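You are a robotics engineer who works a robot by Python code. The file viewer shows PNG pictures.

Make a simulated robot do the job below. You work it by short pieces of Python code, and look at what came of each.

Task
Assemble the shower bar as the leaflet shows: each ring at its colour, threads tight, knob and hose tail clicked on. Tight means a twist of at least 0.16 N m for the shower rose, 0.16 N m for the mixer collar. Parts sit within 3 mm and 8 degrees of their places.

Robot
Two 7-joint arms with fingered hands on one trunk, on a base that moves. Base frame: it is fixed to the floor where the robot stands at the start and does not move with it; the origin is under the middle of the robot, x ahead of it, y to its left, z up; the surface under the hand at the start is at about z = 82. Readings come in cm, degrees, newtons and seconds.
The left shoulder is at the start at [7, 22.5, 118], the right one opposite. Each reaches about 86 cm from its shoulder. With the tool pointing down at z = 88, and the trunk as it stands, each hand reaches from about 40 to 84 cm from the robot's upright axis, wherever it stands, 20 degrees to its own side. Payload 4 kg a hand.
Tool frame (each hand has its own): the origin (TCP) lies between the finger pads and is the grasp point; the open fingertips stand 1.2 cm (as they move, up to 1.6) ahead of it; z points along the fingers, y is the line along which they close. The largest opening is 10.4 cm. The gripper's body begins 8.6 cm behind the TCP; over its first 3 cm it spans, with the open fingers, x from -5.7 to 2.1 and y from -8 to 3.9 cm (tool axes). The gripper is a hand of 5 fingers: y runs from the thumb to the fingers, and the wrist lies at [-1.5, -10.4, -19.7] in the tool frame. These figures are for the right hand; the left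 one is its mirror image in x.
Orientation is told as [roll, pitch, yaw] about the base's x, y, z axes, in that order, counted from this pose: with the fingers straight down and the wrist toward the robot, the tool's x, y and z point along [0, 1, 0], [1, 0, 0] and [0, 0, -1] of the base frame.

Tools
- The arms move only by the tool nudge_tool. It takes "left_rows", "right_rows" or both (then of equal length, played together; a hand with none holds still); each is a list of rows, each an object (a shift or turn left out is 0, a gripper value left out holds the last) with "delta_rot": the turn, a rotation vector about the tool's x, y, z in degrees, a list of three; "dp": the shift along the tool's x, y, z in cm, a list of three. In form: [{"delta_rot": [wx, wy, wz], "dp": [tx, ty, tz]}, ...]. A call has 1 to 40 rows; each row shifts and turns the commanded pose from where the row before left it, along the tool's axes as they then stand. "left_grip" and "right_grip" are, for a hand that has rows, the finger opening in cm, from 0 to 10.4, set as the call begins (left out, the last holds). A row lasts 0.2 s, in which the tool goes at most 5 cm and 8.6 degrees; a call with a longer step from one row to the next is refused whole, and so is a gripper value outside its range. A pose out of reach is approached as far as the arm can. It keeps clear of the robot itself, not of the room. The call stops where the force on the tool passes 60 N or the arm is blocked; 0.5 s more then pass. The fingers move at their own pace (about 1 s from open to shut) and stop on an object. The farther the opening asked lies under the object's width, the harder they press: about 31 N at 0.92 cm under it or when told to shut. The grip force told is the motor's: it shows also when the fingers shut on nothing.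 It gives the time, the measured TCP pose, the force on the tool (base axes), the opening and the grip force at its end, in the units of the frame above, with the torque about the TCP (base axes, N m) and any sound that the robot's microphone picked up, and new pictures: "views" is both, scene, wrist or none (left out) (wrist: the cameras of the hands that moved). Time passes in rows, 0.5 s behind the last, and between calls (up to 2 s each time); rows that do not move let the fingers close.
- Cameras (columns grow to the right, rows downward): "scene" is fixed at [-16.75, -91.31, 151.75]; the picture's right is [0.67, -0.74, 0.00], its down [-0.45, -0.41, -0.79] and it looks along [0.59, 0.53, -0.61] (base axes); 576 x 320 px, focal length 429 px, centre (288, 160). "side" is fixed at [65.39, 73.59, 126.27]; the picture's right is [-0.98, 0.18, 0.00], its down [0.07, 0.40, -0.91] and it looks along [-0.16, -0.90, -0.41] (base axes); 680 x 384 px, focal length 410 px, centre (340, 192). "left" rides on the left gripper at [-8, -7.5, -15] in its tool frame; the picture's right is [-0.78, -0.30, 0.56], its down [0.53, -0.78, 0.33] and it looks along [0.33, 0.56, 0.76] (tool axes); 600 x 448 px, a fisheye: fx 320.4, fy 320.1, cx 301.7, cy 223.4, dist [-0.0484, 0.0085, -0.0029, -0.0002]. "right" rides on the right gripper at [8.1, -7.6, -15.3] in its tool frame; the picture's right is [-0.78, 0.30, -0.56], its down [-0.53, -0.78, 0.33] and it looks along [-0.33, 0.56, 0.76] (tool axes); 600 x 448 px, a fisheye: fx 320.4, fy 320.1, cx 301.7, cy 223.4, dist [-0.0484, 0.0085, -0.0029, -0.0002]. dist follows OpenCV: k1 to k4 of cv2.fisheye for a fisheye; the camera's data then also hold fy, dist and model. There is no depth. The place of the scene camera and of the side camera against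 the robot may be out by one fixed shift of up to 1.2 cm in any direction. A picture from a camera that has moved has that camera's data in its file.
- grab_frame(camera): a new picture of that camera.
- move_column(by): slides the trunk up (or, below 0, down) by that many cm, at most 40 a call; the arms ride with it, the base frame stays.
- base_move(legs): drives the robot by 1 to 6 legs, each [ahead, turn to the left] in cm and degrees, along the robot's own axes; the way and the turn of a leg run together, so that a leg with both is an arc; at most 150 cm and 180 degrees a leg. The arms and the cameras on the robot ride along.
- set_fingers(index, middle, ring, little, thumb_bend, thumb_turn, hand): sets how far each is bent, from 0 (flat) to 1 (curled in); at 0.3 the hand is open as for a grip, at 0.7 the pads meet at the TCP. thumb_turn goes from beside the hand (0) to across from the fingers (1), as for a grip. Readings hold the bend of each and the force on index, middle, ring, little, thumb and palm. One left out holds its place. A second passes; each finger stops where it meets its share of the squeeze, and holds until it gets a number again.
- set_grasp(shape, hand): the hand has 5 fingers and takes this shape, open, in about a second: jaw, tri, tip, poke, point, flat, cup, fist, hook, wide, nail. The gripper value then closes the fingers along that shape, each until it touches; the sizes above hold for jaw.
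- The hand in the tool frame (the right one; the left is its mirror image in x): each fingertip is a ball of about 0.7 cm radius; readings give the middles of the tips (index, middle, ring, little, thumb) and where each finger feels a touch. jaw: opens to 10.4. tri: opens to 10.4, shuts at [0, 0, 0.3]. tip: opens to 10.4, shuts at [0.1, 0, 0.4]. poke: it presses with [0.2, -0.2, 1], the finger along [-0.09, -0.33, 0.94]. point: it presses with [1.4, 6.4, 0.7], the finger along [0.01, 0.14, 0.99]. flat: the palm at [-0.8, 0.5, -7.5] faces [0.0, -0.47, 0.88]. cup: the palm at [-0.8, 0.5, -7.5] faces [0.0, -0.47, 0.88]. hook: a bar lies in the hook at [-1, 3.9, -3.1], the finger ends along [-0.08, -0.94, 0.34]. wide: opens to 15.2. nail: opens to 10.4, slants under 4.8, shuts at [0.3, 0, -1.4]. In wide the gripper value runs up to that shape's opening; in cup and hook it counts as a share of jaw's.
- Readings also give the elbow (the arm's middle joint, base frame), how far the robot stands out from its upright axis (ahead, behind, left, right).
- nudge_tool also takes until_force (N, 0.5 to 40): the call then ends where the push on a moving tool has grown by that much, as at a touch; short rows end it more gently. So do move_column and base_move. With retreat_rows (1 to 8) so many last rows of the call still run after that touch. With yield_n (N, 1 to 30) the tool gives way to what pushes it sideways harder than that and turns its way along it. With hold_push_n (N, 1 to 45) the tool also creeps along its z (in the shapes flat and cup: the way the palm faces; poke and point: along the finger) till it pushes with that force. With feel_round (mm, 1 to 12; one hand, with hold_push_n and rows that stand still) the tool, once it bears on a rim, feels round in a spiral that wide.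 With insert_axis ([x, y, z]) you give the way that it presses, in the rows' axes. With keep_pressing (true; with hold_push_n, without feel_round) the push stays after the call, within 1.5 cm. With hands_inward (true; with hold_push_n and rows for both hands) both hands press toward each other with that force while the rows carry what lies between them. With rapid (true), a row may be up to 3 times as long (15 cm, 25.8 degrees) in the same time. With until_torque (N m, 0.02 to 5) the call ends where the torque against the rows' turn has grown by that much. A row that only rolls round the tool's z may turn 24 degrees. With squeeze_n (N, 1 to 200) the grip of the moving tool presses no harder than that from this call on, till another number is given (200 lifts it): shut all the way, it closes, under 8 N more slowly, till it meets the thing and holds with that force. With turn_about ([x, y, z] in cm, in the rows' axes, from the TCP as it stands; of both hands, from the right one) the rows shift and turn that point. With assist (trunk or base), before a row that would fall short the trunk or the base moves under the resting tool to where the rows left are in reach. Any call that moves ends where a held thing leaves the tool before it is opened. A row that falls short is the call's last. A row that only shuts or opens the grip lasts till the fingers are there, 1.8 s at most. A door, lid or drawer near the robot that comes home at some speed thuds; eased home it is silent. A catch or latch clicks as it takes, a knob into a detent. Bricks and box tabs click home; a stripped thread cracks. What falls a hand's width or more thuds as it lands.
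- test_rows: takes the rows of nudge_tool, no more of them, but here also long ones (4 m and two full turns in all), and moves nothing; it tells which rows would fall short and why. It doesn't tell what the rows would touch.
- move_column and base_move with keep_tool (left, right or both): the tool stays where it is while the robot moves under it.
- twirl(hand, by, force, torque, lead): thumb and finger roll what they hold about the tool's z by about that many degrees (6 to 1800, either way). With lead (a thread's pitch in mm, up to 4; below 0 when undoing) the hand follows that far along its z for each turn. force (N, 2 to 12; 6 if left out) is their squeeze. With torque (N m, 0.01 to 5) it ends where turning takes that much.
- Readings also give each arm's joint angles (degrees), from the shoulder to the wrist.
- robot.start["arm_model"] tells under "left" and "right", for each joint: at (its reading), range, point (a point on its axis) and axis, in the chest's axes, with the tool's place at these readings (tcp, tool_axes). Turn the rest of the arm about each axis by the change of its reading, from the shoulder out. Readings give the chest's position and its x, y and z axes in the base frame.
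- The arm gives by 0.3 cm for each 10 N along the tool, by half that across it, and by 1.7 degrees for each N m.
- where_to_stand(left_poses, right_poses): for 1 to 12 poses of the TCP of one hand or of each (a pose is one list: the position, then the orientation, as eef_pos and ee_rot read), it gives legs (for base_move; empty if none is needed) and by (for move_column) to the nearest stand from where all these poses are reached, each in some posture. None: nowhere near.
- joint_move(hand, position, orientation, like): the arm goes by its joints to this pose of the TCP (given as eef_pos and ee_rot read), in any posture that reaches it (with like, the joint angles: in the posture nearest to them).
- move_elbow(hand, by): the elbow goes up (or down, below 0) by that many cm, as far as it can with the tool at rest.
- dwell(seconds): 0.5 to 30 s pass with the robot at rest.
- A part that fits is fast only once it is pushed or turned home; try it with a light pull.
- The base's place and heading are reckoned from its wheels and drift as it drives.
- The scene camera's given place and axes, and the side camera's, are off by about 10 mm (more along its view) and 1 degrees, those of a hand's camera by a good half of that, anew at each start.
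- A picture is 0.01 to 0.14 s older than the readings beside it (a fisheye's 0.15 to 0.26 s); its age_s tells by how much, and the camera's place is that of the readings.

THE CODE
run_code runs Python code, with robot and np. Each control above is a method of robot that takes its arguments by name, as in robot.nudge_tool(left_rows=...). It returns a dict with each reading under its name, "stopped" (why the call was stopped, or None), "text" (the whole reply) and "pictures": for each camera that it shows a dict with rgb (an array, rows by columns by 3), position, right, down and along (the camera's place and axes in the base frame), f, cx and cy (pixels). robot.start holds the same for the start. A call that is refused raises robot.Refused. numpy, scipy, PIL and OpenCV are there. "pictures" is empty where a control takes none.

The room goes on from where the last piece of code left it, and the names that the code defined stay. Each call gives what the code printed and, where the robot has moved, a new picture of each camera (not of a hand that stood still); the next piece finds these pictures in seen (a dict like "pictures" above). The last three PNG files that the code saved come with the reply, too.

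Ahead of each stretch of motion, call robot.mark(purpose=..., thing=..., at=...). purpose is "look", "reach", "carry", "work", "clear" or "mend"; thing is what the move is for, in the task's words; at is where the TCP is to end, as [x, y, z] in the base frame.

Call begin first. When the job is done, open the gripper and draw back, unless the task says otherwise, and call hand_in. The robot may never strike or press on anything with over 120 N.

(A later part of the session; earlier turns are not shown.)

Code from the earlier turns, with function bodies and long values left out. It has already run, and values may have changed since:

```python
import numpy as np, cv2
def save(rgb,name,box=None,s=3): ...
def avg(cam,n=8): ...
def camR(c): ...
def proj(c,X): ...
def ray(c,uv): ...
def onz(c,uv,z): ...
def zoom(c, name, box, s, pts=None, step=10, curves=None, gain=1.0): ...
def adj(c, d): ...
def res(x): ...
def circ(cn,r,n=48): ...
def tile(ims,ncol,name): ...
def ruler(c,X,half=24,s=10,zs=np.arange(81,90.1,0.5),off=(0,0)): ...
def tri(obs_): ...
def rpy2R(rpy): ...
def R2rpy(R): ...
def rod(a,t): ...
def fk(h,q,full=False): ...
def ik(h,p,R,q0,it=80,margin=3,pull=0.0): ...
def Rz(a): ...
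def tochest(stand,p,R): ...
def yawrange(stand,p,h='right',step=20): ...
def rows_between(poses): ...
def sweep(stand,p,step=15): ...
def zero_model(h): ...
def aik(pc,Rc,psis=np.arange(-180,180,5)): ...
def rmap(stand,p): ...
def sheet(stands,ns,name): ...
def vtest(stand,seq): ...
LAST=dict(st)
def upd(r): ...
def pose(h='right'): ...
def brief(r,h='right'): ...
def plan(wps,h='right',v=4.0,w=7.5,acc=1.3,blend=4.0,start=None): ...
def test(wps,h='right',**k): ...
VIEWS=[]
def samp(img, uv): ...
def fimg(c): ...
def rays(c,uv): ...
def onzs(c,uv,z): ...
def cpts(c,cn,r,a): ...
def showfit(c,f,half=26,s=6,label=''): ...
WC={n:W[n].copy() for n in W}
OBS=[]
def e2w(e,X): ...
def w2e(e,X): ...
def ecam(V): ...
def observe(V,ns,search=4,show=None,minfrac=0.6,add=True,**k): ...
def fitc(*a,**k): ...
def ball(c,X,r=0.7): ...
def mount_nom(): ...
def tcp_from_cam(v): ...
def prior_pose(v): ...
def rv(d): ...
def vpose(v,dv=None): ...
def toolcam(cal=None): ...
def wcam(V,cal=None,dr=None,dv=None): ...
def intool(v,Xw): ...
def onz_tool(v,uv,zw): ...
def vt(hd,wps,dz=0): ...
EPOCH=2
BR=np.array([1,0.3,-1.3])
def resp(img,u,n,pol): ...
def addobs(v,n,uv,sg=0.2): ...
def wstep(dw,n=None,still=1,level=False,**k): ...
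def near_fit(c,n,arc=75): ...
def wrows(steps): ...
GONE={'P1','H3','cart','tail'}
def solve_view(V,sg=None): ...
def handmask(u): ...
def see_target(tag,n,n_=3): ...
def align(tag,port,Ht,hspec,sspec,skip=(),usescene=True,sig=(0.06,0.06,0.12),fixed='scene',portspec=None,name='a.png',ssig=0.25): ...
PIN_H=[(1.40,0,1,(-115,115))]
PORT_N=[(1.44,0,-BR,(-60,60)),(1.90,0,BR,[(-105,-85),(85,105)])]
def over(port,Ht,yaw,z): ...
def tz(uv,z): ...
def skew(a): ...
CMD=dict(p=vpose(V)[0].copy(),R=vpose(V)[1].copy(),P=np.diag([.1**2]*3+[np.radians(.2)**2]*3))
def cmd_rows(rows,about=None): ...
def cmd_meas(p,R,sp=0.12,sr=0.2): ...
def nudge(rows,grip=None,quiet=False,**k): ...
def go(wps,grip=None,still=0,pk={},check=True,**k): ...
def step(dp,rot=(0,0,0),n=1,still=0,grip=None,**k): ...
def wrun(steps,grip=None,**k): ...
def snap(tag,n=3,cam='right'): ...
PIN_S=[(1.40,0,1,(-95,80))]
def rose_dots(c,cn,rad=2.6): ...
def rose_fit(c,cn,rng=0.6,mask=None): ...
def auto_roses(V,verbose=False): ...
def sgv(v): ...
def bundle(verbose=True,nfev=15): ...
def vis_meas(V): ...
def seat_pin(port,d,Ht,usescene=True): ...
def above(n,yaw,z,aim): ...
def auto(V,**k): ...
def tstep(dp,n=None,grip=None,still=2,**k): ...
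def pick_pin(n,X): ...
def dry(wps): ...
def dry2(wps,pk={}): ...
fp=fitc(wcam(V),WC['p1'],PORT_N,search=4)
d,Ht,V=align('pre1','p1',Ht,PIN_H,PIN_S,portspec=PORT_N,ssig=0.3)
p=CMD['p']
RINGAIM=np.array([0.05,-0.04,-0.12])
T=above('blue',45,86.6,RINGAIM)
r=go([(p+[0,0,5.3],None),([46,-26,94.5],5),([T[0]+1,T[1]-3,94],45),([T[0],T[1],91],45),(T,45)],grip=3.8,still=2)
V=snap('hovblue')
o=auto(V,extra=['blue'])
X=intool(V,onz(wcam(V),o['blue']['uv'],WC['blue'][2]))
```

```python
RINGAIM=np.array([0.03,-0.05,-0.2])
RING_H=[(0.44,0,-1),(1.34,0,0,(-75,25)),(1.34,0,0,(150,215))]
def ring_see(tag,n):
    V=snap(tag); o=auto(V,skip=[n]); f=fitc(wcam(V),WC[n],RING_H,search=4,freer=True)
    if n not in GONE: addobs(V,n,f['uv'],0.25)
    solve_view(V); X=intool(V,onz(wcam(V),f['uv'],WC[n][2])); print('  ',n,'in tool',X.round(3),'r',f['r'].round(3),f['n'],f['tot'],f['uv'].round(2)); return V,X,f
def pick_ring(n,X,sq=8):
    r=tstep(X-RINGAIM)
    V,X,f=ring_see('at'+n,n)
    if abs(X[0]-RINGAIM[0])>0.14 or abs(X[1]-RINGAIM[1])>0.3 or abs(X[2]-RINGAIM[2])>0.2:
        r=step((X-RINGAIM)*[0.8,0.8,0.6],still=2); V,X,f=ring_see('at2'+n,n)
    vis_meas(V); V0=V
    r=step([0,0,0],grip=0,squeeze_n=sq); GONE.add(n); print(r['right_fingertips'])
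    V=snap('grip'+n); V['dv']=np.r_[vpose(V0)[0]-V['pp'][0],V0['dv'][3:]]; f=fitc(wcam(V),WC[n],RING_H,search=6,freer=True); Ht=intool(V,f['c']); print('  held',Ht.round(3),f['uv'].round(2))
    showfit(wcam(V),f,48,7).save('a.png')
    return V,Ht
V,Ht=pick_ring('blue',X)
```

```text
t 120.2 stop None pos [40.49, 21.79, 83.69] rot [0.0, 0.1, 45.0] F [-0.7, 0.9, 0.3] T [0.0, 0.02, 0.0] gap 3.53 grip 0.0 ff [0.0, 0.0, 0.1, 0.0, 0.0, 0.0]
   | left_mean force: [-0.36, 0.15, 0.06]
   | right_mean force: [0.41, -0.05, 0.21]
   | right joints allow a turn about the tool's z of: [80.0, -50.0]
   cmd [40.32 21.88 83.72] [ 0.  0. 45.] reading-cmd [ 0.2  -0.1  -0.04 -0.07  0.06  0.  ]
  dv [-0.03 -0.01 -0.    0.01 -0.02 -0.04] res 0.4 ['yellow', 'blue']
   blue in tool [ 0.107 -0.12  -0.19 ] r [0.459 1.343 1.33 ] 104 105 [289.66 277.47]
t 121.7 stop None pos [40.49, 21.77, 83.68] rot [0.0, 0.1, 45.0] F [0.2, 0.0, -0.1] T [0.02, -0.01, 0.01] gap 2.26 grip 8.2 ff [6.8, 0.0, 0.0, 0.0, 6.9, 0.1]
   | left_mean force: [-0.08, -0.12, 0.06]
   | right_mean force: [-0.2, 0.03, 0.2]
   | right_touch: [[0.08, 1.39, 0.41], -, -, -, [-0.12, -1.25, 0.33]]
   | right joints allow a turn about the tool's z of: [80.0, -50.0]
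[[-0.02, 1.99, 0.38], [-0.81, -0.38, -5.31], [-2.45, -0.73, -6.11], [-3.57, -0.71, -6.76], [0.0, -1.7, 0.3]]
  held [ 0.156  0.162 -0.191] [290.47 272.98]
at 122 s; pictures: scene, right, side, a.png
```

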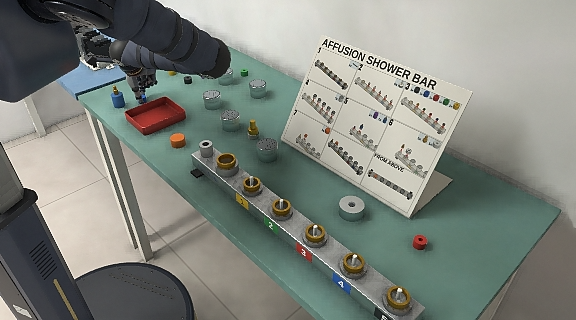

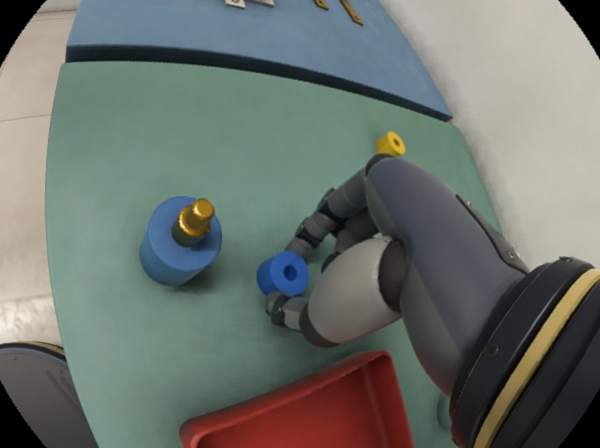

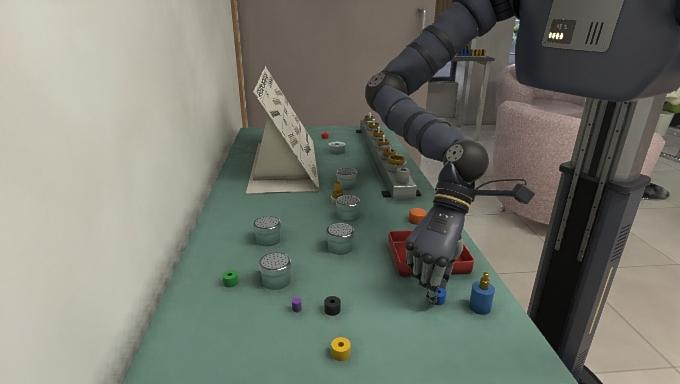

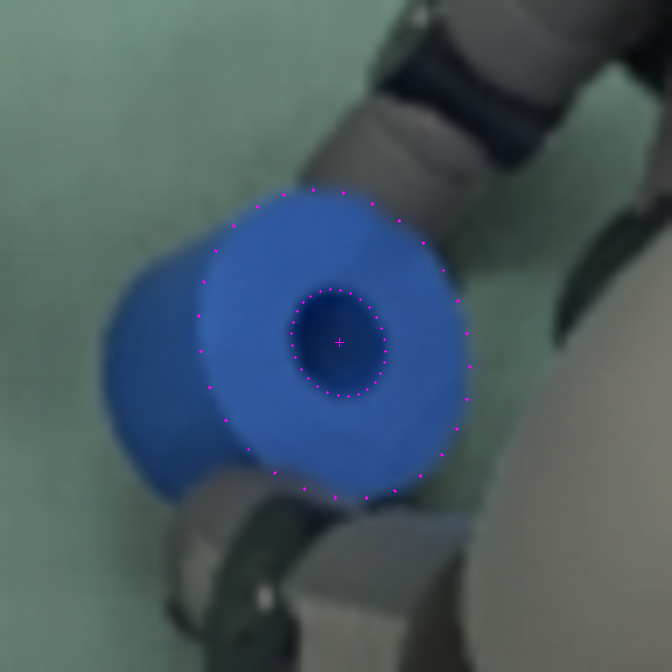

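```python
Vgrip=V
Sc=snap('sc',8,'scene'); c2=wcam(Sc); ims=[]
for n in ['p1','p2','p3','p4','p5']:
    u=proj(c2,WC[n]+[0,0,1.2])[0]; ims.append(zoom(Sc,None,(int(u[0])-12,int(u[1])-8,int(u[0])+12,int(u[1])+16),13,step=0,pts=[u],curves=[proj(c2,circ(WC[n]+[0,0,1.2],0.37,12))]))
for tag,n in (('pre4t','p3'),('pre1','p2'),('pre1','p3')):
    v=[v for v in VIEWS if v['tag']==tag][0]; c=wcam(v); u=proj(c,WC[n]+[0,0,1.2])[0]; ims.append(zoom(v,None,(int(u[0])-26,int(u[1])-26,int(u[0])+26,int(u[1])+26),6,step=0,pts=[u],curves=[proj(c,circ(WC[n]+[0,0,1.2],0.37,16))]))
tile(ims,5,'a.png')
```

```text
at 122 s; pictures: a.png
```

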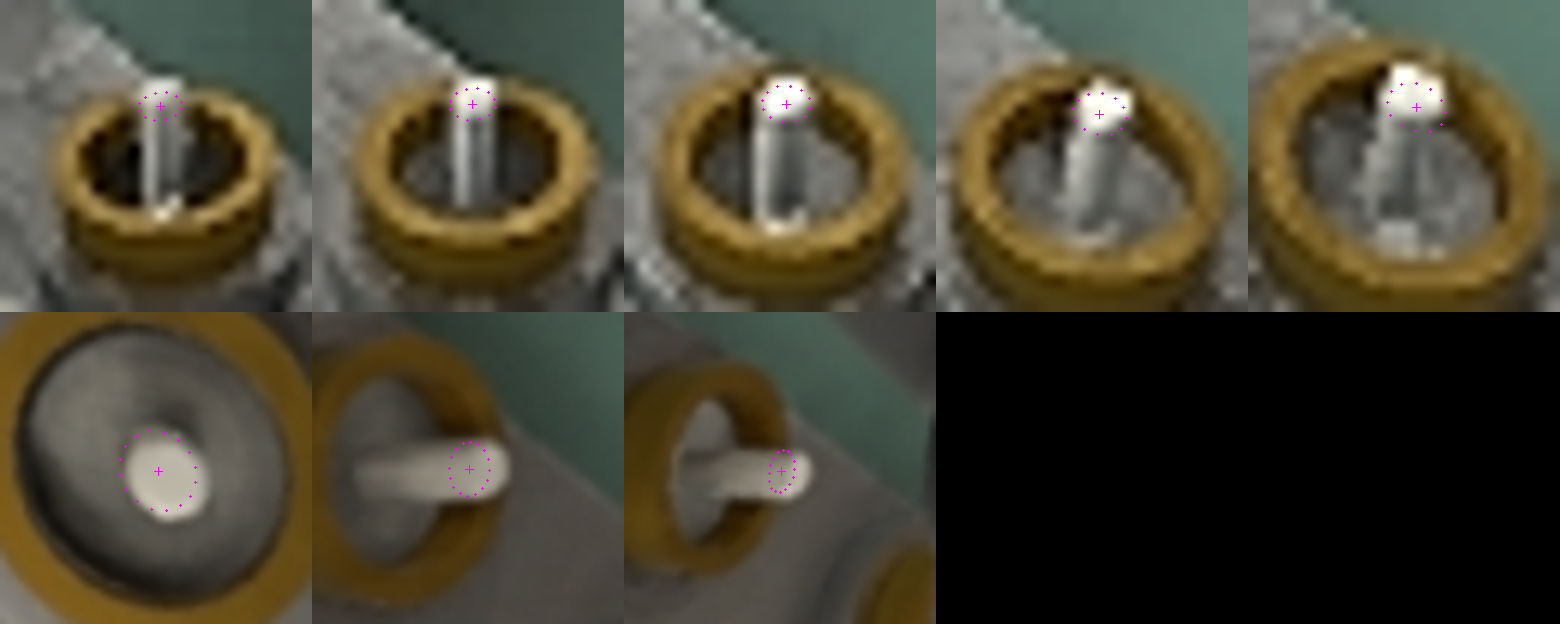

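```python
RING_B=[(1.34,0,0,(-80,20))]
fb=fitc(wcam(Vgrip),e2w(EPOCH,vpose(Vgrip)[0]+vpose(Vgrip)[1]@(Ht+[0,0,1.78])),RING_B,search=2); print('foot-top at grasp',(intool(Vgrip,fb['c'])-Ht).round(3),fb['n'],fb['tot'])
Ht=Ht+[-0.05,0.04,0.1]; T=over('p4',Ht,-58,95.3)
robot.mark(purpose='carry',thing='blue ring to port 4 (blue)',at=[float(T[0]),float(T[1]),89.4])
p=CMD['p']
r=go([(p+[0,0,10],None),([45,-22,95.5],-8),([T[0]+2,T[1]+6,97],-54),([T[0],T[1],97],-58),(T,-58)],pk=dict(blend=5,v=4.6,w=8.2),still=2)
print(r['right_joint angles'],r['right_elbow'])
TIP=[(0.375,0,1,(70,290))]
def see_tip(port,tag,spec=TIP):
    V=snap(tag,4); o=auto(V,skip=[port]); c=wcam(V)
    fp=fitc(c,WC[port],[(1.44,0,-BR,(-85,85)),(1.90,0,BR,[(-105,-85),(85,105)])],search=4); addobs(V,port,fp['uv'],0.3); solve_view(V); c=wcam(V); vis_meas(V)
    fp=fitc(c,WC[port],fp['circs'],search=0)
    ft=fitc(c,WC[port]+[0,0,1.48],spec,search=2.3,freer=True,win=1.2)
    print('  tip-port',(ft['c']-fp['c']).round(3),ft['r'].round(3),ft['n'],ft['tot'],'port fit',(fp['c']-WC[port]).round(3),fp['n'],fp['tot'])
    im=showfit(c,ft,32,10); im.save('b.png'); return V,ft,fp
V,ft,fp=see_tip('p4','hovr4')
```

```text
foot-top at grasp [ 0.007 -0.008  1.78 ] 20 20
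t 127.5 stop None pos [28.56, -66.52, 95.5] rot [-0.1, 0.0, -57.9] F [-0.4, -0.3, 0.3] T [-0.04, 0.0, -0.01] gap 2.27 grip 7.5 ff [6.6, 0.0, 0.1, 0.1, 6.6, 0.0]
   | left_mean force: [-0.09, 0.06, -0.46]
   | right_mean force: [0.19, -0.01, -0.3]
   | right_touch: [[0.15, 1.46, 0.51], -, -, -, [0.0, -1.19, 0.28]]
   | right joints allow a turn about the tool's z of: [170.0, -360.0]
   cmd [ 28.62 -66.58  95.35] [ -0.  -0. -58.] reading-cmd [-0.07  0.07  0.2  -0.05  0.08  0.1 ]
[47.1, 128.3, -119.2, 102.3, 4.2, -16.4, 138.9] [10.5, -49.02, 142.52]
  dv [ 0.01 -0.02 -0.01  0.02  0.    0.  ] res 0.5 ['collar', 'p3', 'red', 'p4']
  tip-port [-0.017 -0.043  1.48 ] [0.405] 44 44 port fit [0.021 0.001 0.   ] 41 42
at 128 s; pictures: scene, right, side, b.png
```

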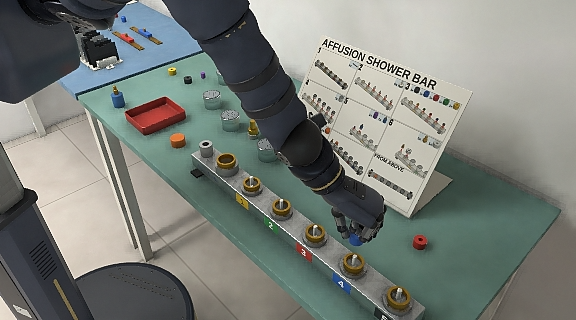

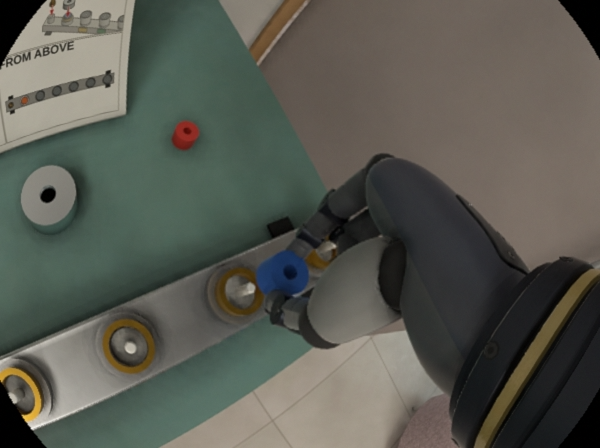

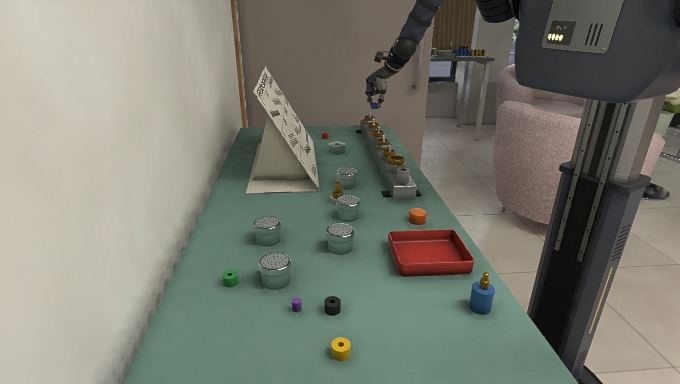

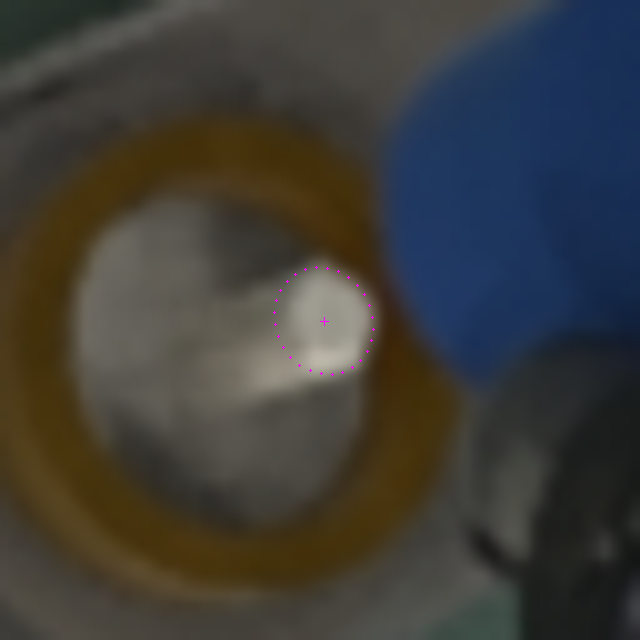

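```python
RING_S=[(1.34,-1.78,0,(-75,75))]
def ring_align(tag,port,Ht,off,usescene=True):
    d,Ht,V=align(tag,port,Ht,RING_H,RING_S,portspec=None,ssig=0.35,usescene=usescene,sig=(0.08,0.08,0.1))
    c=wcam(V); p_,R_=vpose(V); top=fitc(c,e2w(EPOCH,p_+R_@Ht),RING_H,search=1.5,freer=True)
    fb=fitc(c,top['c']-[0,0,1.78],RING_B,search=2); tl=(fb['c']-top['c'])[:2]
    d=d+np.r_[off[:2]-tl*0.8,1.48+1.78]
    print('  foot-top',tl.round(3),fb['n'],fb['tot'],'TIP - FOOT',d.round(3)); return d,Ht,V
OFF=ft['c']-0.5*(fp['c']+WC['p4']); OFF[2]=0
p_,R_=vpose(V); f=fitc(wcam(V),e2w(EPOCH,p_+R_@Ht),RING_H,search=4,freer=True); Ht=intool(V,f['c']); d=WC['p4']+OFF+[0,0,1.48+1.78]-f['c']; print(Ht,d)
r=wrun([[d[0]*0.7,d[1]*0.7,(d[2]+0.35)*0.3],[d[0]*0.3,d[1]*0.3,(d[2]+0.35)*0.3],[0,0,(d[2]+0.35)*0.25],[0,0,(d[2]+0.35)*0.15],[0,0,0],[0,0,0]])
d,Ht,V=ring_align('prer4','p4',Ht,OFF)
```

```text
[ 0.14137877  0.2623632  -0.09111606] [-0.0110864  -0.00783436 -3.8823087 ]
t 128.8 stop None pos [28.62, -66.56, 91.75] rot [-0.1, 0.0, -57.9] F [0.2, -0.2, 0.4] T [0.03, 0.01, 0.01] gap 2.27 grip 8.4 ff [6.5, 0.0, 0.0, 0.0, 6.7, 0.0]
   | left_mean force: [-0.06, -0.01, -0.08]
   | right_mean force: [0.01, 0.16, -0.07]
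   | right_touch: [[0.12, 1.37, 0.44], -, -, -, [0.06, -1.27, 0.28]]
   | right joints allow a turn about the tool's z of: [170.0, -360.0]
   cmd [ 28.61 -66.59  91.82] [ -0.  -0. -58.] reading-cmd [ 0.02  0.03 -0.08 -0.03  0.08  0.11]
  dv [-0.   -0.02 -0.02  0.    0.01  0.02] res 0.2 ['collar', 'p3', 'red']
  held(hand) [ 0.138  0.256 -0.091] [0.459 1.358 1.322] 94 105  port-held [ 0.025  0.019 -3.526]
  held(fixed) [1.383] 26 30  port-held [-0.149 -0.183 -3.526]
  => port-held [ 0.009 -0.064 -3.655] held in tool [ 0.192  0.197 -0.206] maxres 1.2
  foot-top [0.024 0.009] 18 20 TIP - FOOT [-0.017 -0.114 -0.395]
at 129 s; pictures: scene, right, side, a.png
```

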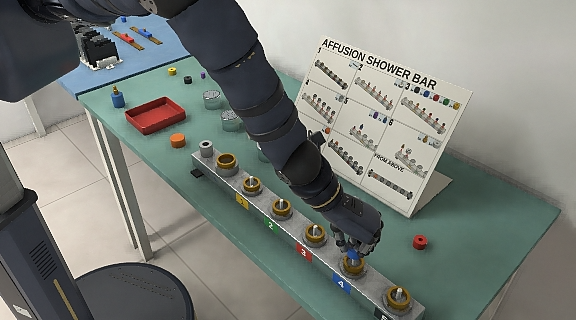

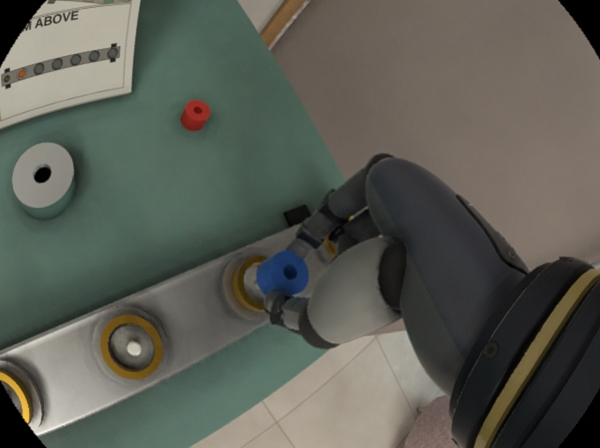

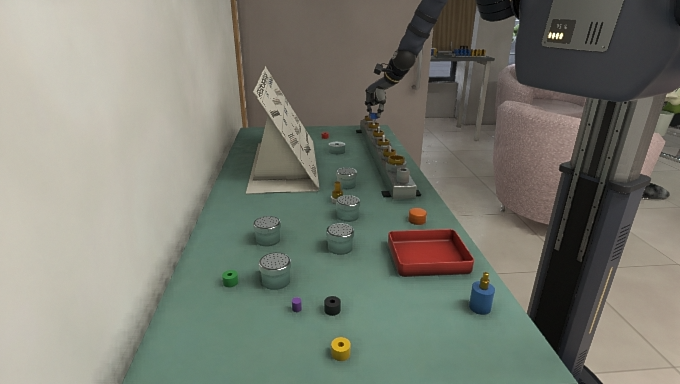

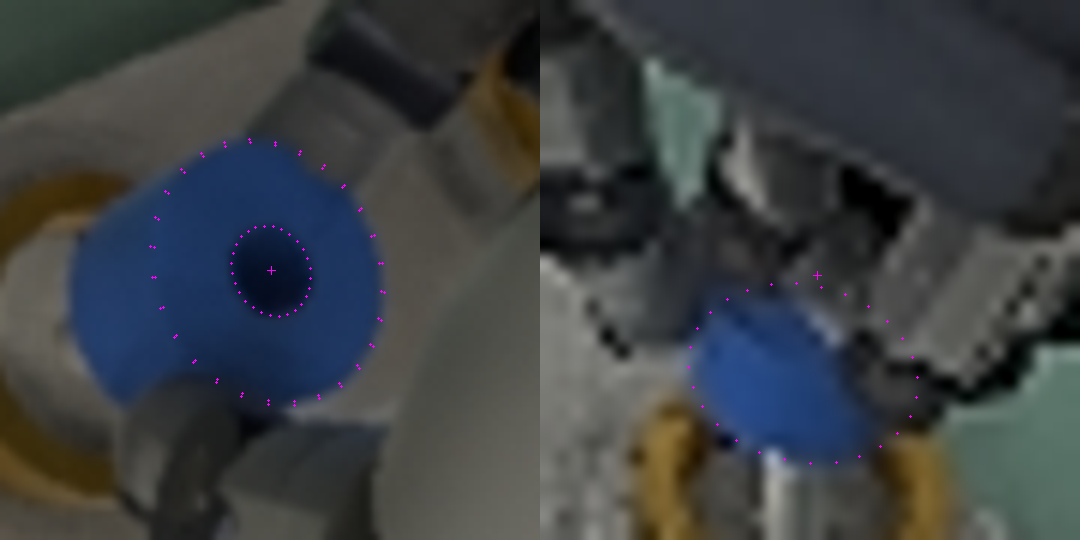

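```python
r=wrun([[-0.01,-0.085,-0.08],[0,0,0],[0,0,0]],quiet=True)
d,Ht,V=ring_align('prer4b','p4',np.array([0.17,0.2,-0.19]),OFF)
if np.hypot(*d[:2])<0.06:
    r=wrun([[d[0]*0.7,d[1]*0.7,-0.1]]+[[0,0,-0.1]]*5+[[0,0,-0.25]]*4+[[0,0,-0.12]]*8,until_force=2.2)
```

```text
dv [ 0.01 -0.01 -0.   -0.01 -0.    0.05] res 0.4 ['collar', 'p3', 'red']
  held(hand) [ 0.181  0.201 -0.19 ] [0.454 1.357 1.312] 94 105  port-held [-0.039  0.054 -3.614]
  held(fixed) [1.364] 28 30  port-held [-0.144 -0.101 -3.614]
  => port-held [-0.048 -0.008 -3.707] held in tool [ 0.22   0.158 -0.273] maxres 0.8
  foot-top [0.012 0.004] 19 20 TIP - FOOT [-0.065 -0.053 -0.447]
at 130 s; pictures: scene, side, a.png
```

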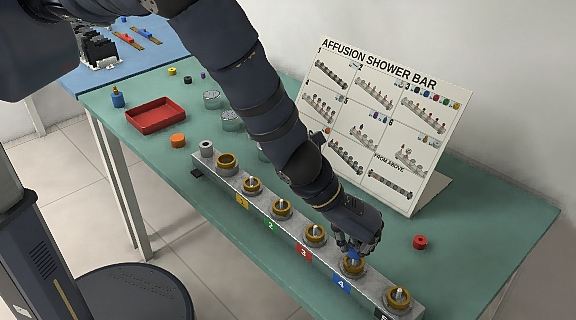

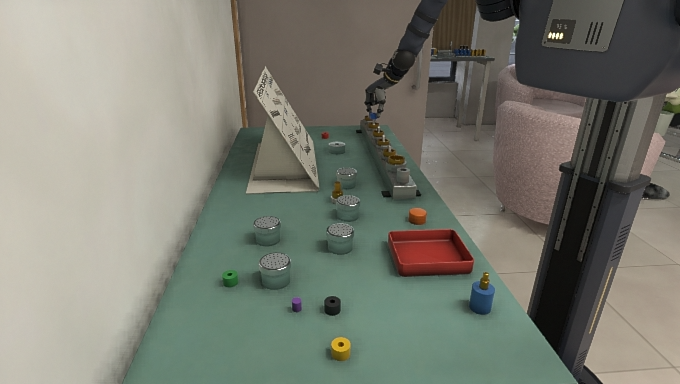

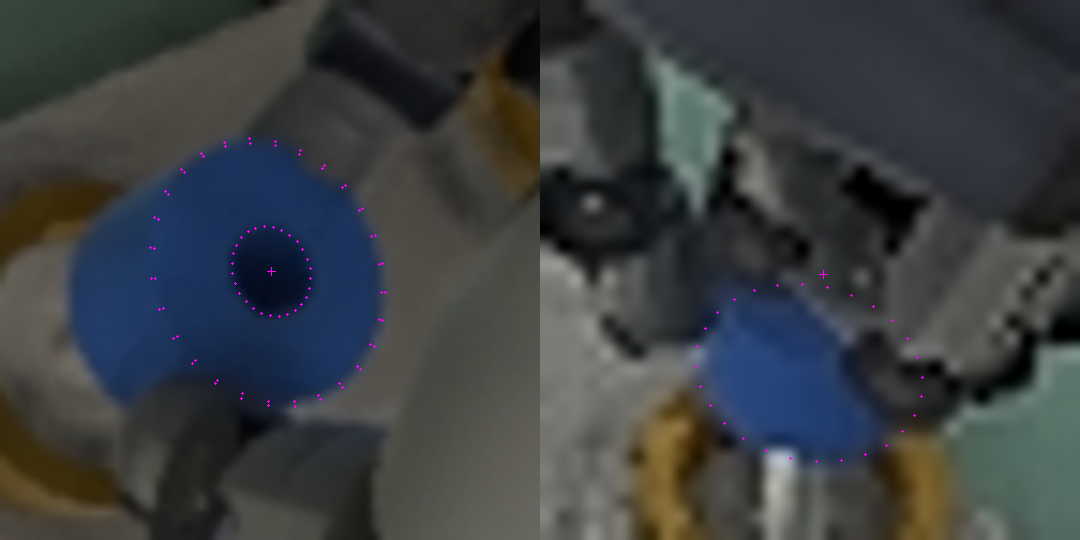

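```python
r=wrun([[-0.05,-0.025,-0.1]]+[[0,0,-0.1]]*5+[[0,0,-0.25]]*4+[[0,0,-0.12]]*8,until_force=2.2)
V=snap('inr4'); Sc=snap('sc',3,'scene')
tile([zoom(V,None,(225,225,335,335),6,gain=1.5),zoom(Sc,None,(333,238,373,278),16.5)],2,'a.png')
```

```text
t 133.2 stop stopped in row 16 (right hand): the force on the tool changed by as much as was asked; the commanded pose now lies on the row's line, as far along as the tool got pos [28.53, -66.77, 89.79] rot [-0.1, 0.0, -57.9] F [-0.3, -0.2, -0.3] T [0.03, 0.02, 0.0] gap 2.23 grip 7.5 ff [7.0, 0.0, 0.1, 0.1, 6.7, 0.0]
   | right_touch: [[0.12, 1.36, 0.48], -, -, -, [0.02, -1.23, 0.28]]
   | right joints allow a turn about the tool's z of: [160.0, -360.0]
   | stopped in row 16 (right hand): the force on the tool changed by as much as was asked; the commanded pose now lies on the row's line, as far along as the tool got
   cmd [ 28.56 -66.71  89.79] [ -0.  -0. -58.] reading-cmd [-0.03 -0.06  0.   -0.03  0.07  0.1 ]
at 133 s; pictures: scene, right, side, a.png
```

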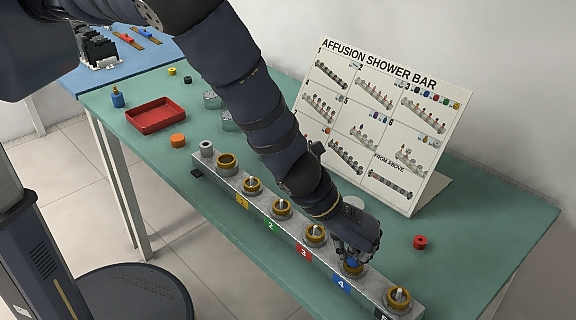

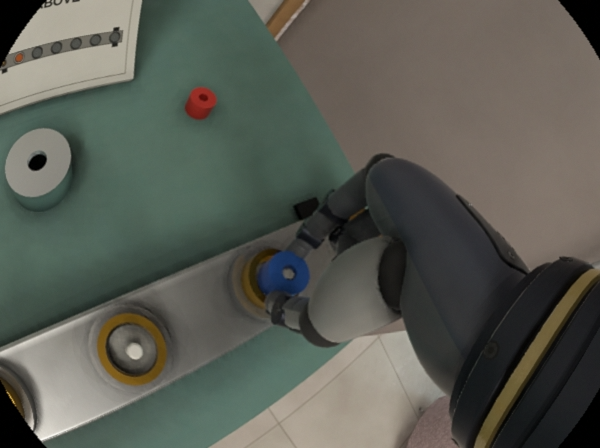

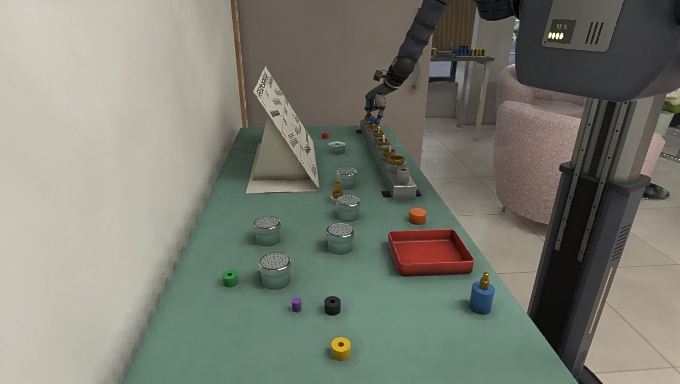

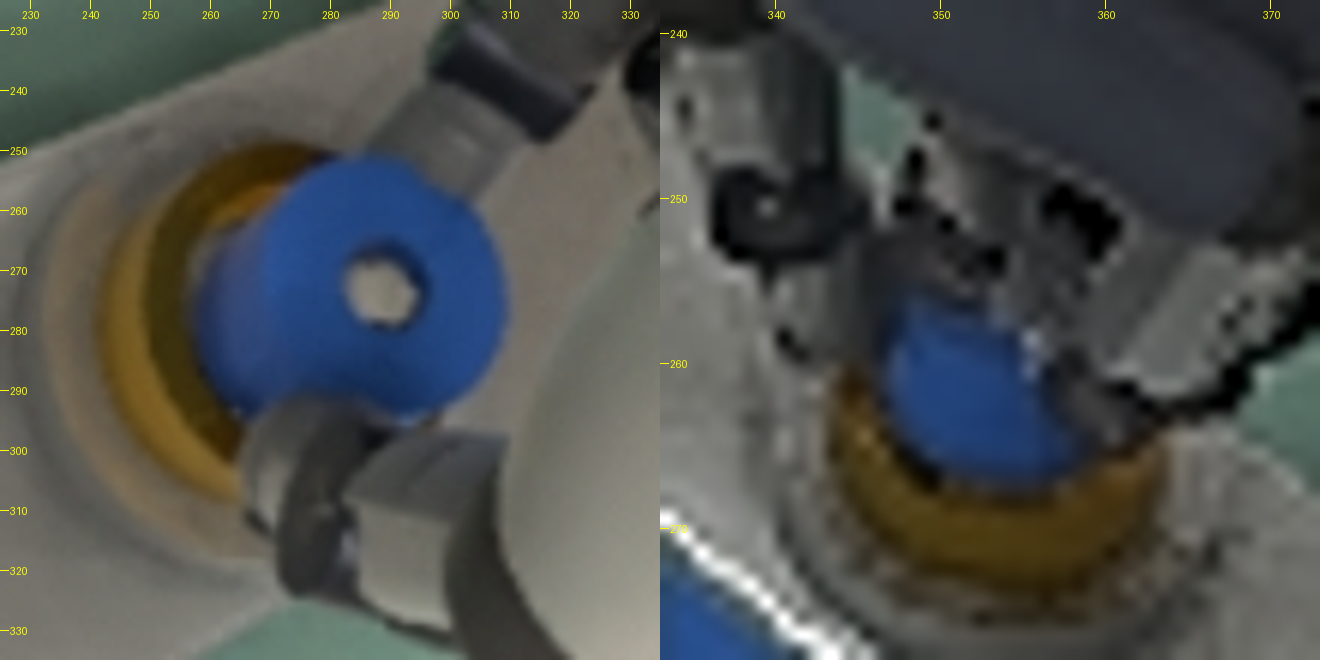

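```python
d,Ht,V=align('inr4b','p4',np.array([0.18,0.2,-0.2]),RING_H,RING_S,portspec=[(1.44,0,-BR,(-80,30)),(1.90,0,BR,[(-115,-85)])],ssig=0.35,usescene=False,sig=(0.08,0.08,0.05))
print('foot below rim',d[2]+1.78)
```

```text
port fit [-0.18 -0.06] 15 28
  dv [-0.    0.01 -0.03 -0.    0.01 -0.02] res 2.5 ['collar', 'p3', 'red', 'p4']
  held(hand) [ 0.194  0.14  -0.2  ] [0.485 1.428 1.403] 75 105  port-held [ 0.024  0.017 -1.595]
  => port-held [ 0.025  0.027 -1.584] held in tool [ 0.188  0.148 -0.19 ] maxres 2.5
foot below rim 0.19556057955203587
at 133 s; pictures: a.png
```

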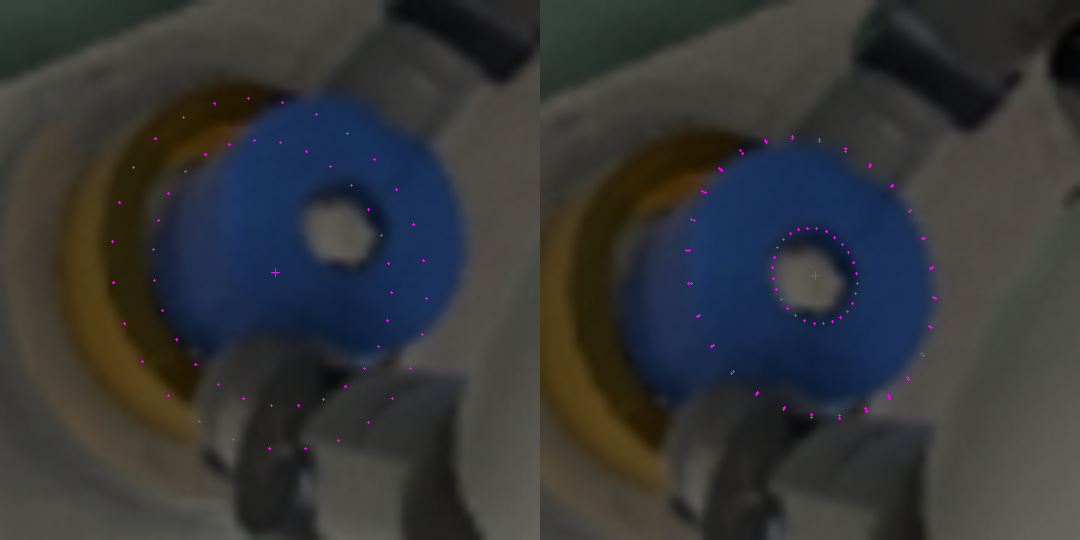

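```python
OBS[:]=[o for o in OBS if not(o[0] is V and o[1]=='p4')]
r=wrun([[0,0,-0.07]]*6,until_force=3.0)
V=snap('inr4c'); Sc=snap('sc',3,'scene')
tile([zoom(V,None,(225,225,335,335),6,gain=1.5),zoom(Sc,None,(333,238,373,278),16.5)],2,'a.png')
```

```text
t 134.6 stop stopped in row 5 (right hand): the force on the tool changed by as much as was asked; the commanded pose now lies on the row's line, as far along as the tool got pos [28.49, -66.75, 89.77] rot [-0.1, 0.0, -57.9] F [0.2, -0.7, 1.4] T [-0.02, -0.01, -0.02] gap 2.27 grip 7.9 ff [7.6, 0.0, 0.0, 0.1, 6.9, 0.0]
   | right_touch: [[0.13, 1.4, 0.38], -, -, -, [-0.03, -1.08, 0.23]]
   | right joints allow a turn about the tool's z of: [160.0, -360.0]
   | stopped in row 5 (right hand): the force on the tool changed by as much as was asked; the commanded pose now lies on the row's line, as far along as the tool got
   cmd [ 28.55 -66.71  89.77] [ -0.  -0. -58.] reading-cmd [-0.07 -0.04  0.   -0.02  0.07  0.09]
at 135 s; pictures: scene, side, a.png
```

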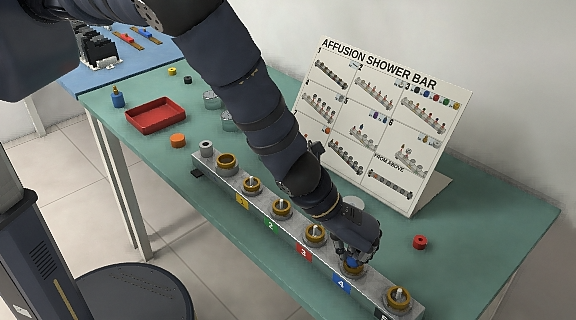

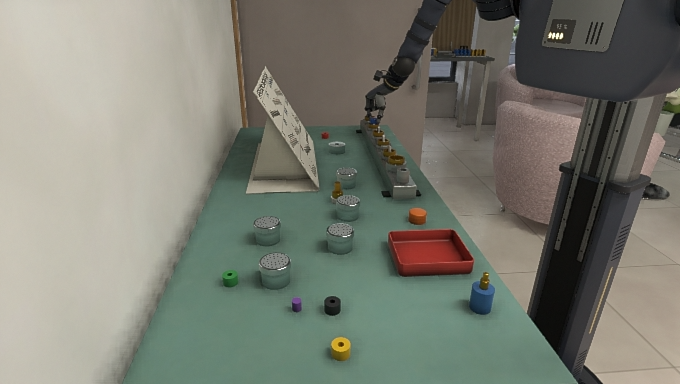

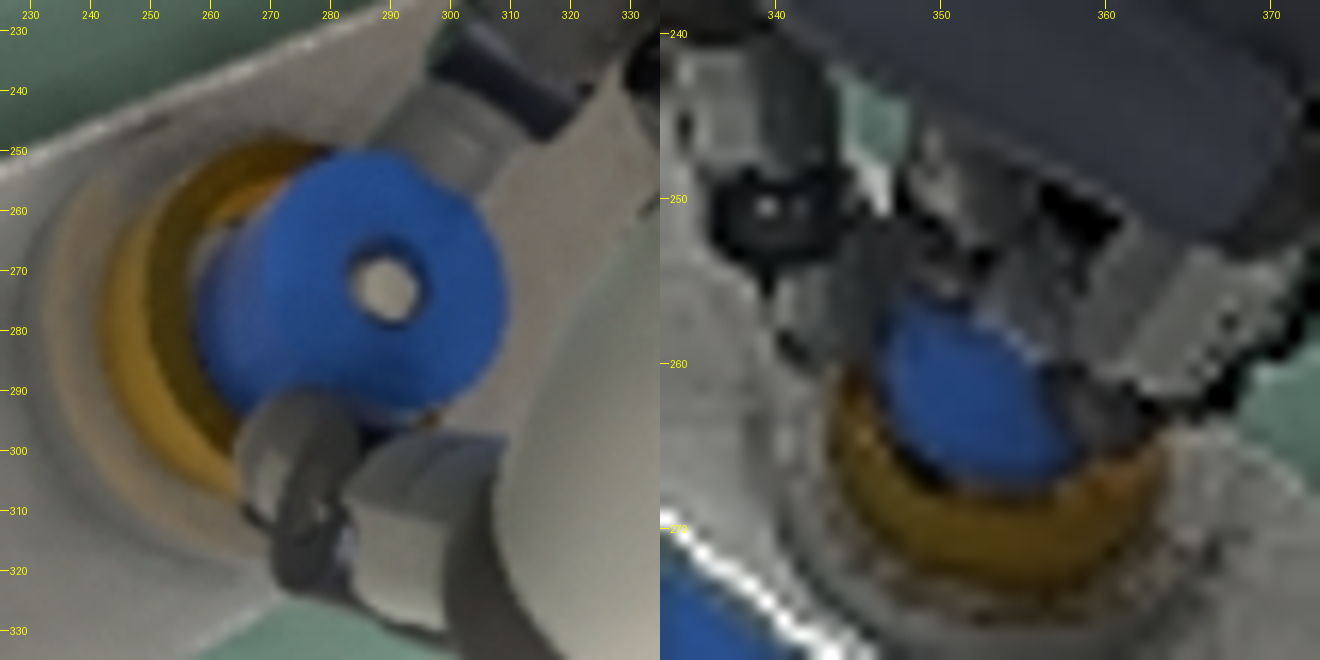

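```python
V=snap('inr4d',8); o=auto(V,skip=['p4']); solve_view(V); c=wcam(V); p_,R_=vpose(V)
Hw=e2w(EPOCH,p_+R_@[0.18,0.2,-0.2])
top=fitc(c,Hw,[(1.34,0,0,(-80,-20)),(1.34,0,0,(130,290))],search=2,freer=False); print('top',intool(V,top['c']).round(3),(top['c']-WC['p4']).round(3),top['n'],top['tot'])
foot=fitc(c,np.r_[top['c'][:2],WC['p4'][2]],[(1.34,0,np.array([-1,0,1.]),(-75,25))],search=0,win=2); print('foot',(foot['c']-WC['p4']).round(3),foot['n'],foot['tot'])
Sc=snap('sc',10,'scene'); c2=wcam(Sc)
fs=fitc(c2,np.r_[top['c'][:2],WC['p4'][2]],[(1.34,0,np.array([-1,0,1.]),(-90,50))],search=0,win=1.5); print('foot scene',(fs['c']-WC['p4']).round(3),fs['n'],fs['tot'])
tile([zoom(V,None,(240,240,315,315),10,gain=1.7,curves=[proj(c,circ(WC['p4'],1.44)),proj(c,circ(WC['p4'],1.9))],pts=proj(c,circ(foot['c'],1.34,16))),zoom(Sc,None,(340,250,367,277),27.7,gain=1.3,curves=[proj(c2,circ(WC['p4'],1.44))],pts=proj(c2,circ(fs['c'],1.34,16)))],2,'a.png')
```

```text
dv [-0.02  0.01 -0.04  0.01  0.03 -0.02] res 0.4 ['collar', 'p3', 'red']
top [ 0.184  0.193 -0.2  ] [-0.047 -0.053  1.556] 25 44
foot [-0.107  0.078  0.   ] 16 20
foot scene [-0.144 -0.042  0.   ] 28 28
at 135 s; pictures: a.png
```

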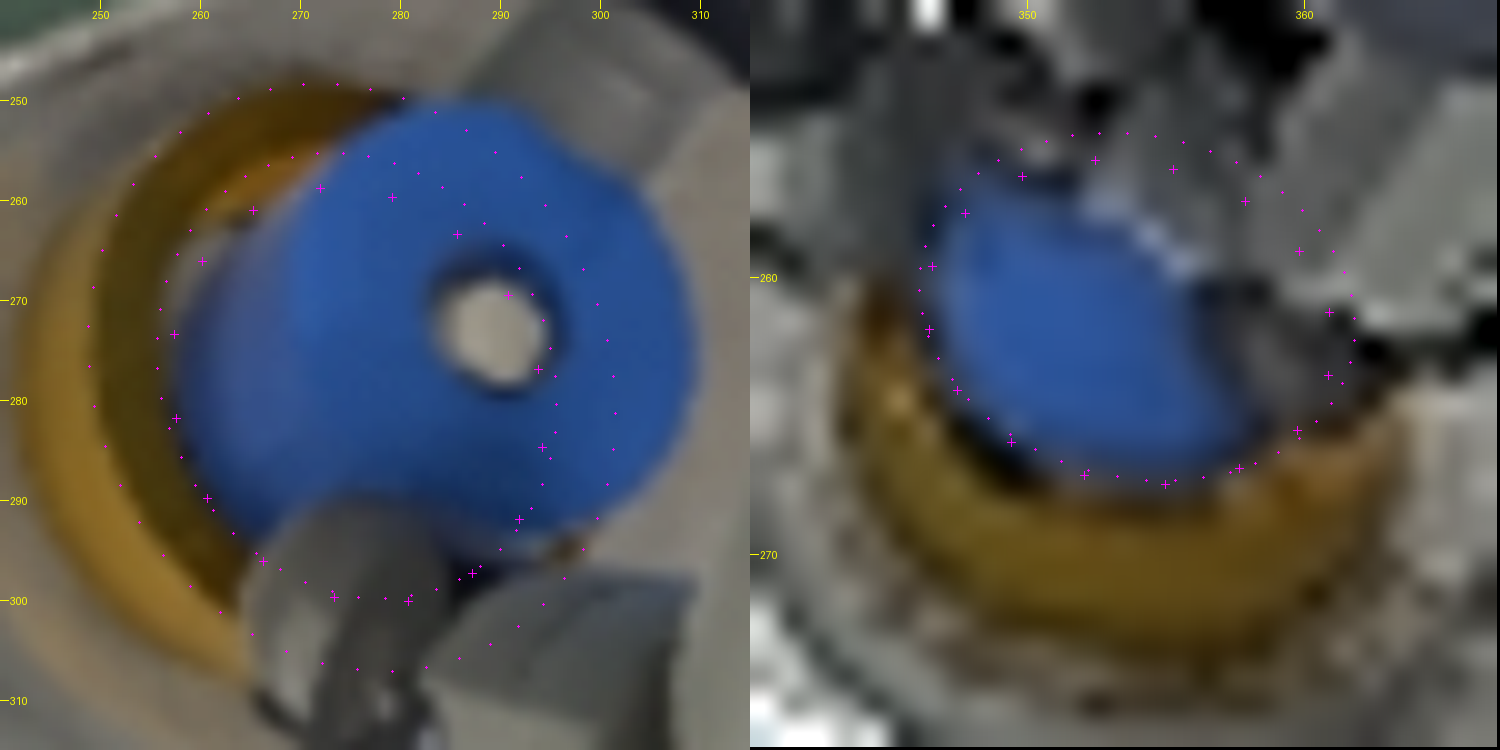

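```python
r=wrun([[0.05,0,0.04],[0.05,-0.01,0],[0,0,0]]+[[0,0,-0.08]]*7,until_force=3.0)
V=snap('inr4e'); Sc=snap('sc',3,'scene')
tile([zoom(V,None,(225,225,335,335),6,gain=1.5),zoom(Sc,None,(333,238,373,278),16.5)],2,'a.png')
```

```text
t 136.6 stop stopped in row 8 (right hand): the force on the tool changed by as much as was asked; the commanded pose now lies on the row's line, as far along as the tool got pos [28.55, -66.78, 89.74] rot [-0.1, 0.0, -57.9] F [0.1, -0.4, 1.1] T [-0.03, 0.02, -0.01] gap 2.27 grip 7.7 ff [7.0, 0.0, 0.0, 0.1, 7.1, 0.0]
   | right_touch: [[0.1, 1.46, 0.37], -, -, -, [-0.01, -1.19, 0.34]]
   | right joints allow a turn about the tool's z of: [160.0, -150.0]
   | stopped in row 8 (right hand): the force on the tool changed by as much as was asked; the commanded pose now lies on the row's line, as far along as the tool got
   cmd [ 28.64 -66.73  89.74] [ -0.  -0. -58.] reading-cmd [-0.1  -0.06  0.   -0.02  0.06  0.09]
at 137 s; pictures: scene, side, a.png
```

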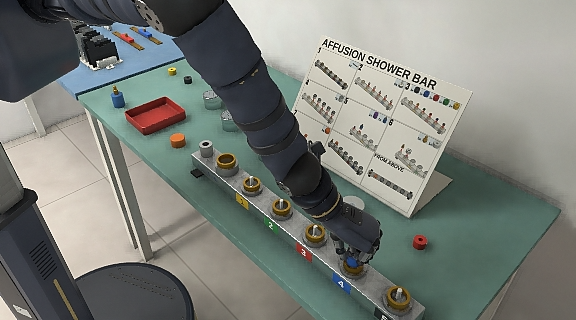

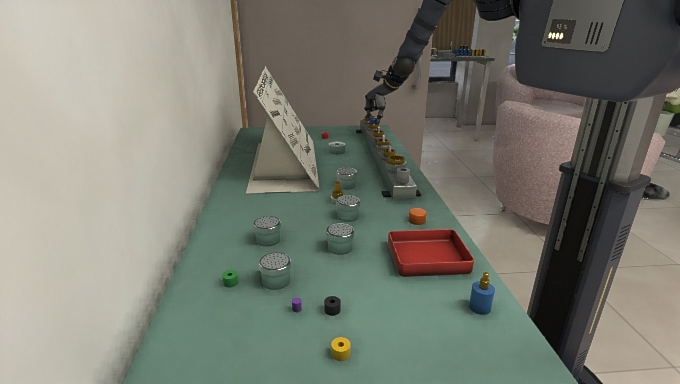

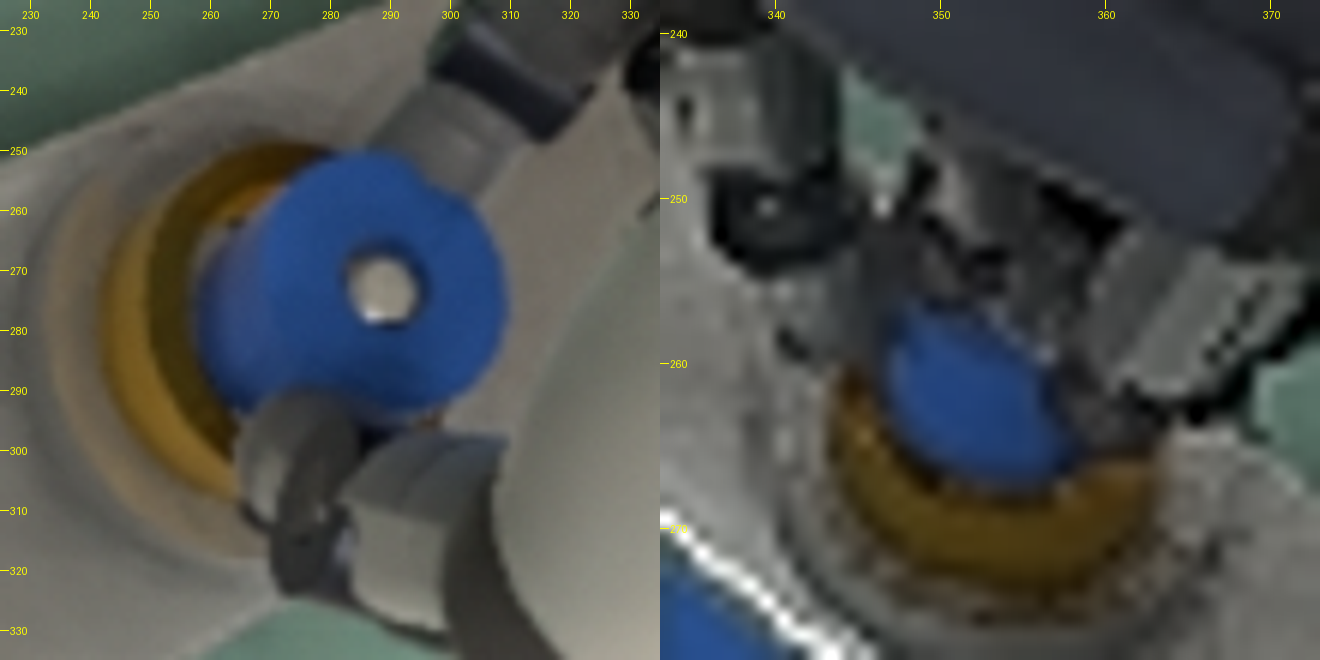

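```python
def foot_now(tag,port,col,Ht,n=8):
    V=snap(tag,n); o=auto(V,skip=[port]); solve_view(V); c=wcam(V); p_,R_=vpose(V); Hw=e2w(EPOCH,p_+R_@Ht)
    top=fitc(c,Hw,[(1.34,0,0,(-80,-30)),(1.34,0,0,(150,290))],search=2,freer=False); print('tcp',p_.round(3),'top',intool(V,top['c']).round(3),(top['c']-WC[port]).round(3),top['n'],top['tot'])
    foot=fitc(c,np.r_[top['c'][:2],WC[port][2]],[(1.34,0,col,(-75,25))],search=0,win=2); print('foot',(foot['c']-WC[port]).round(3),foot['n'],foot['tot'])
    Sc=snap('sc',n,'scene'); c2=wcam(Sc)
    fs=fitc(c2,np.r_[top['c'][:2],WC[port][2]],[(1.34,0,col,(-90,50))],search=0,win=1.5); print('foot scene',(fs['c']-WC[port]).round(3),fs['n'],fs['tot'])
    u=proj(c2,WC[port])[0].astype(int)
    tile([zoom(V,None,(240,240,315,315),10,gain=1.7,curves=[proj(c,circ(WC[port],1.44)),proj(c,circ(WC[port],1.9))],pts=proj(c,circ(foot['c'],1.34,16))),zoom(Sc,None,(u[0]-13,u[1]-12,u[0]+14,u[1]+15),27.7,gain=1.3,curves=[proj(c2,circ(WC[port],1.44))],pts=proj(c2,circ(fs['c'],1.34,16)))],2,'a.png')
print(vpose([v for v in VIEWS if v['tag']=='inr4d'][0])[0].round(3))
foot_now('inr4f','p4',np.array([-1,0,1.]),np.array([0.18,0.2,-0.2]))
```

```text
[ 28.524 -66.694  89.71 ]
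  dv [-0.06  0.02 -0.03  0.01  0.02 -0.02] res 0.3 ['collar', 'p3', 'red']
tcp [ 28.555 -66.717  89.7  ] top [ 0.184  0.215 -0.2  ] [-0.004 -0.095  1.546] 18 38
foot [-0.09   0.069  0.   ] 16 20
foot scene [-0.123 -0.056  0.   ] 28 28
at 137 s; pictures: a.png
```

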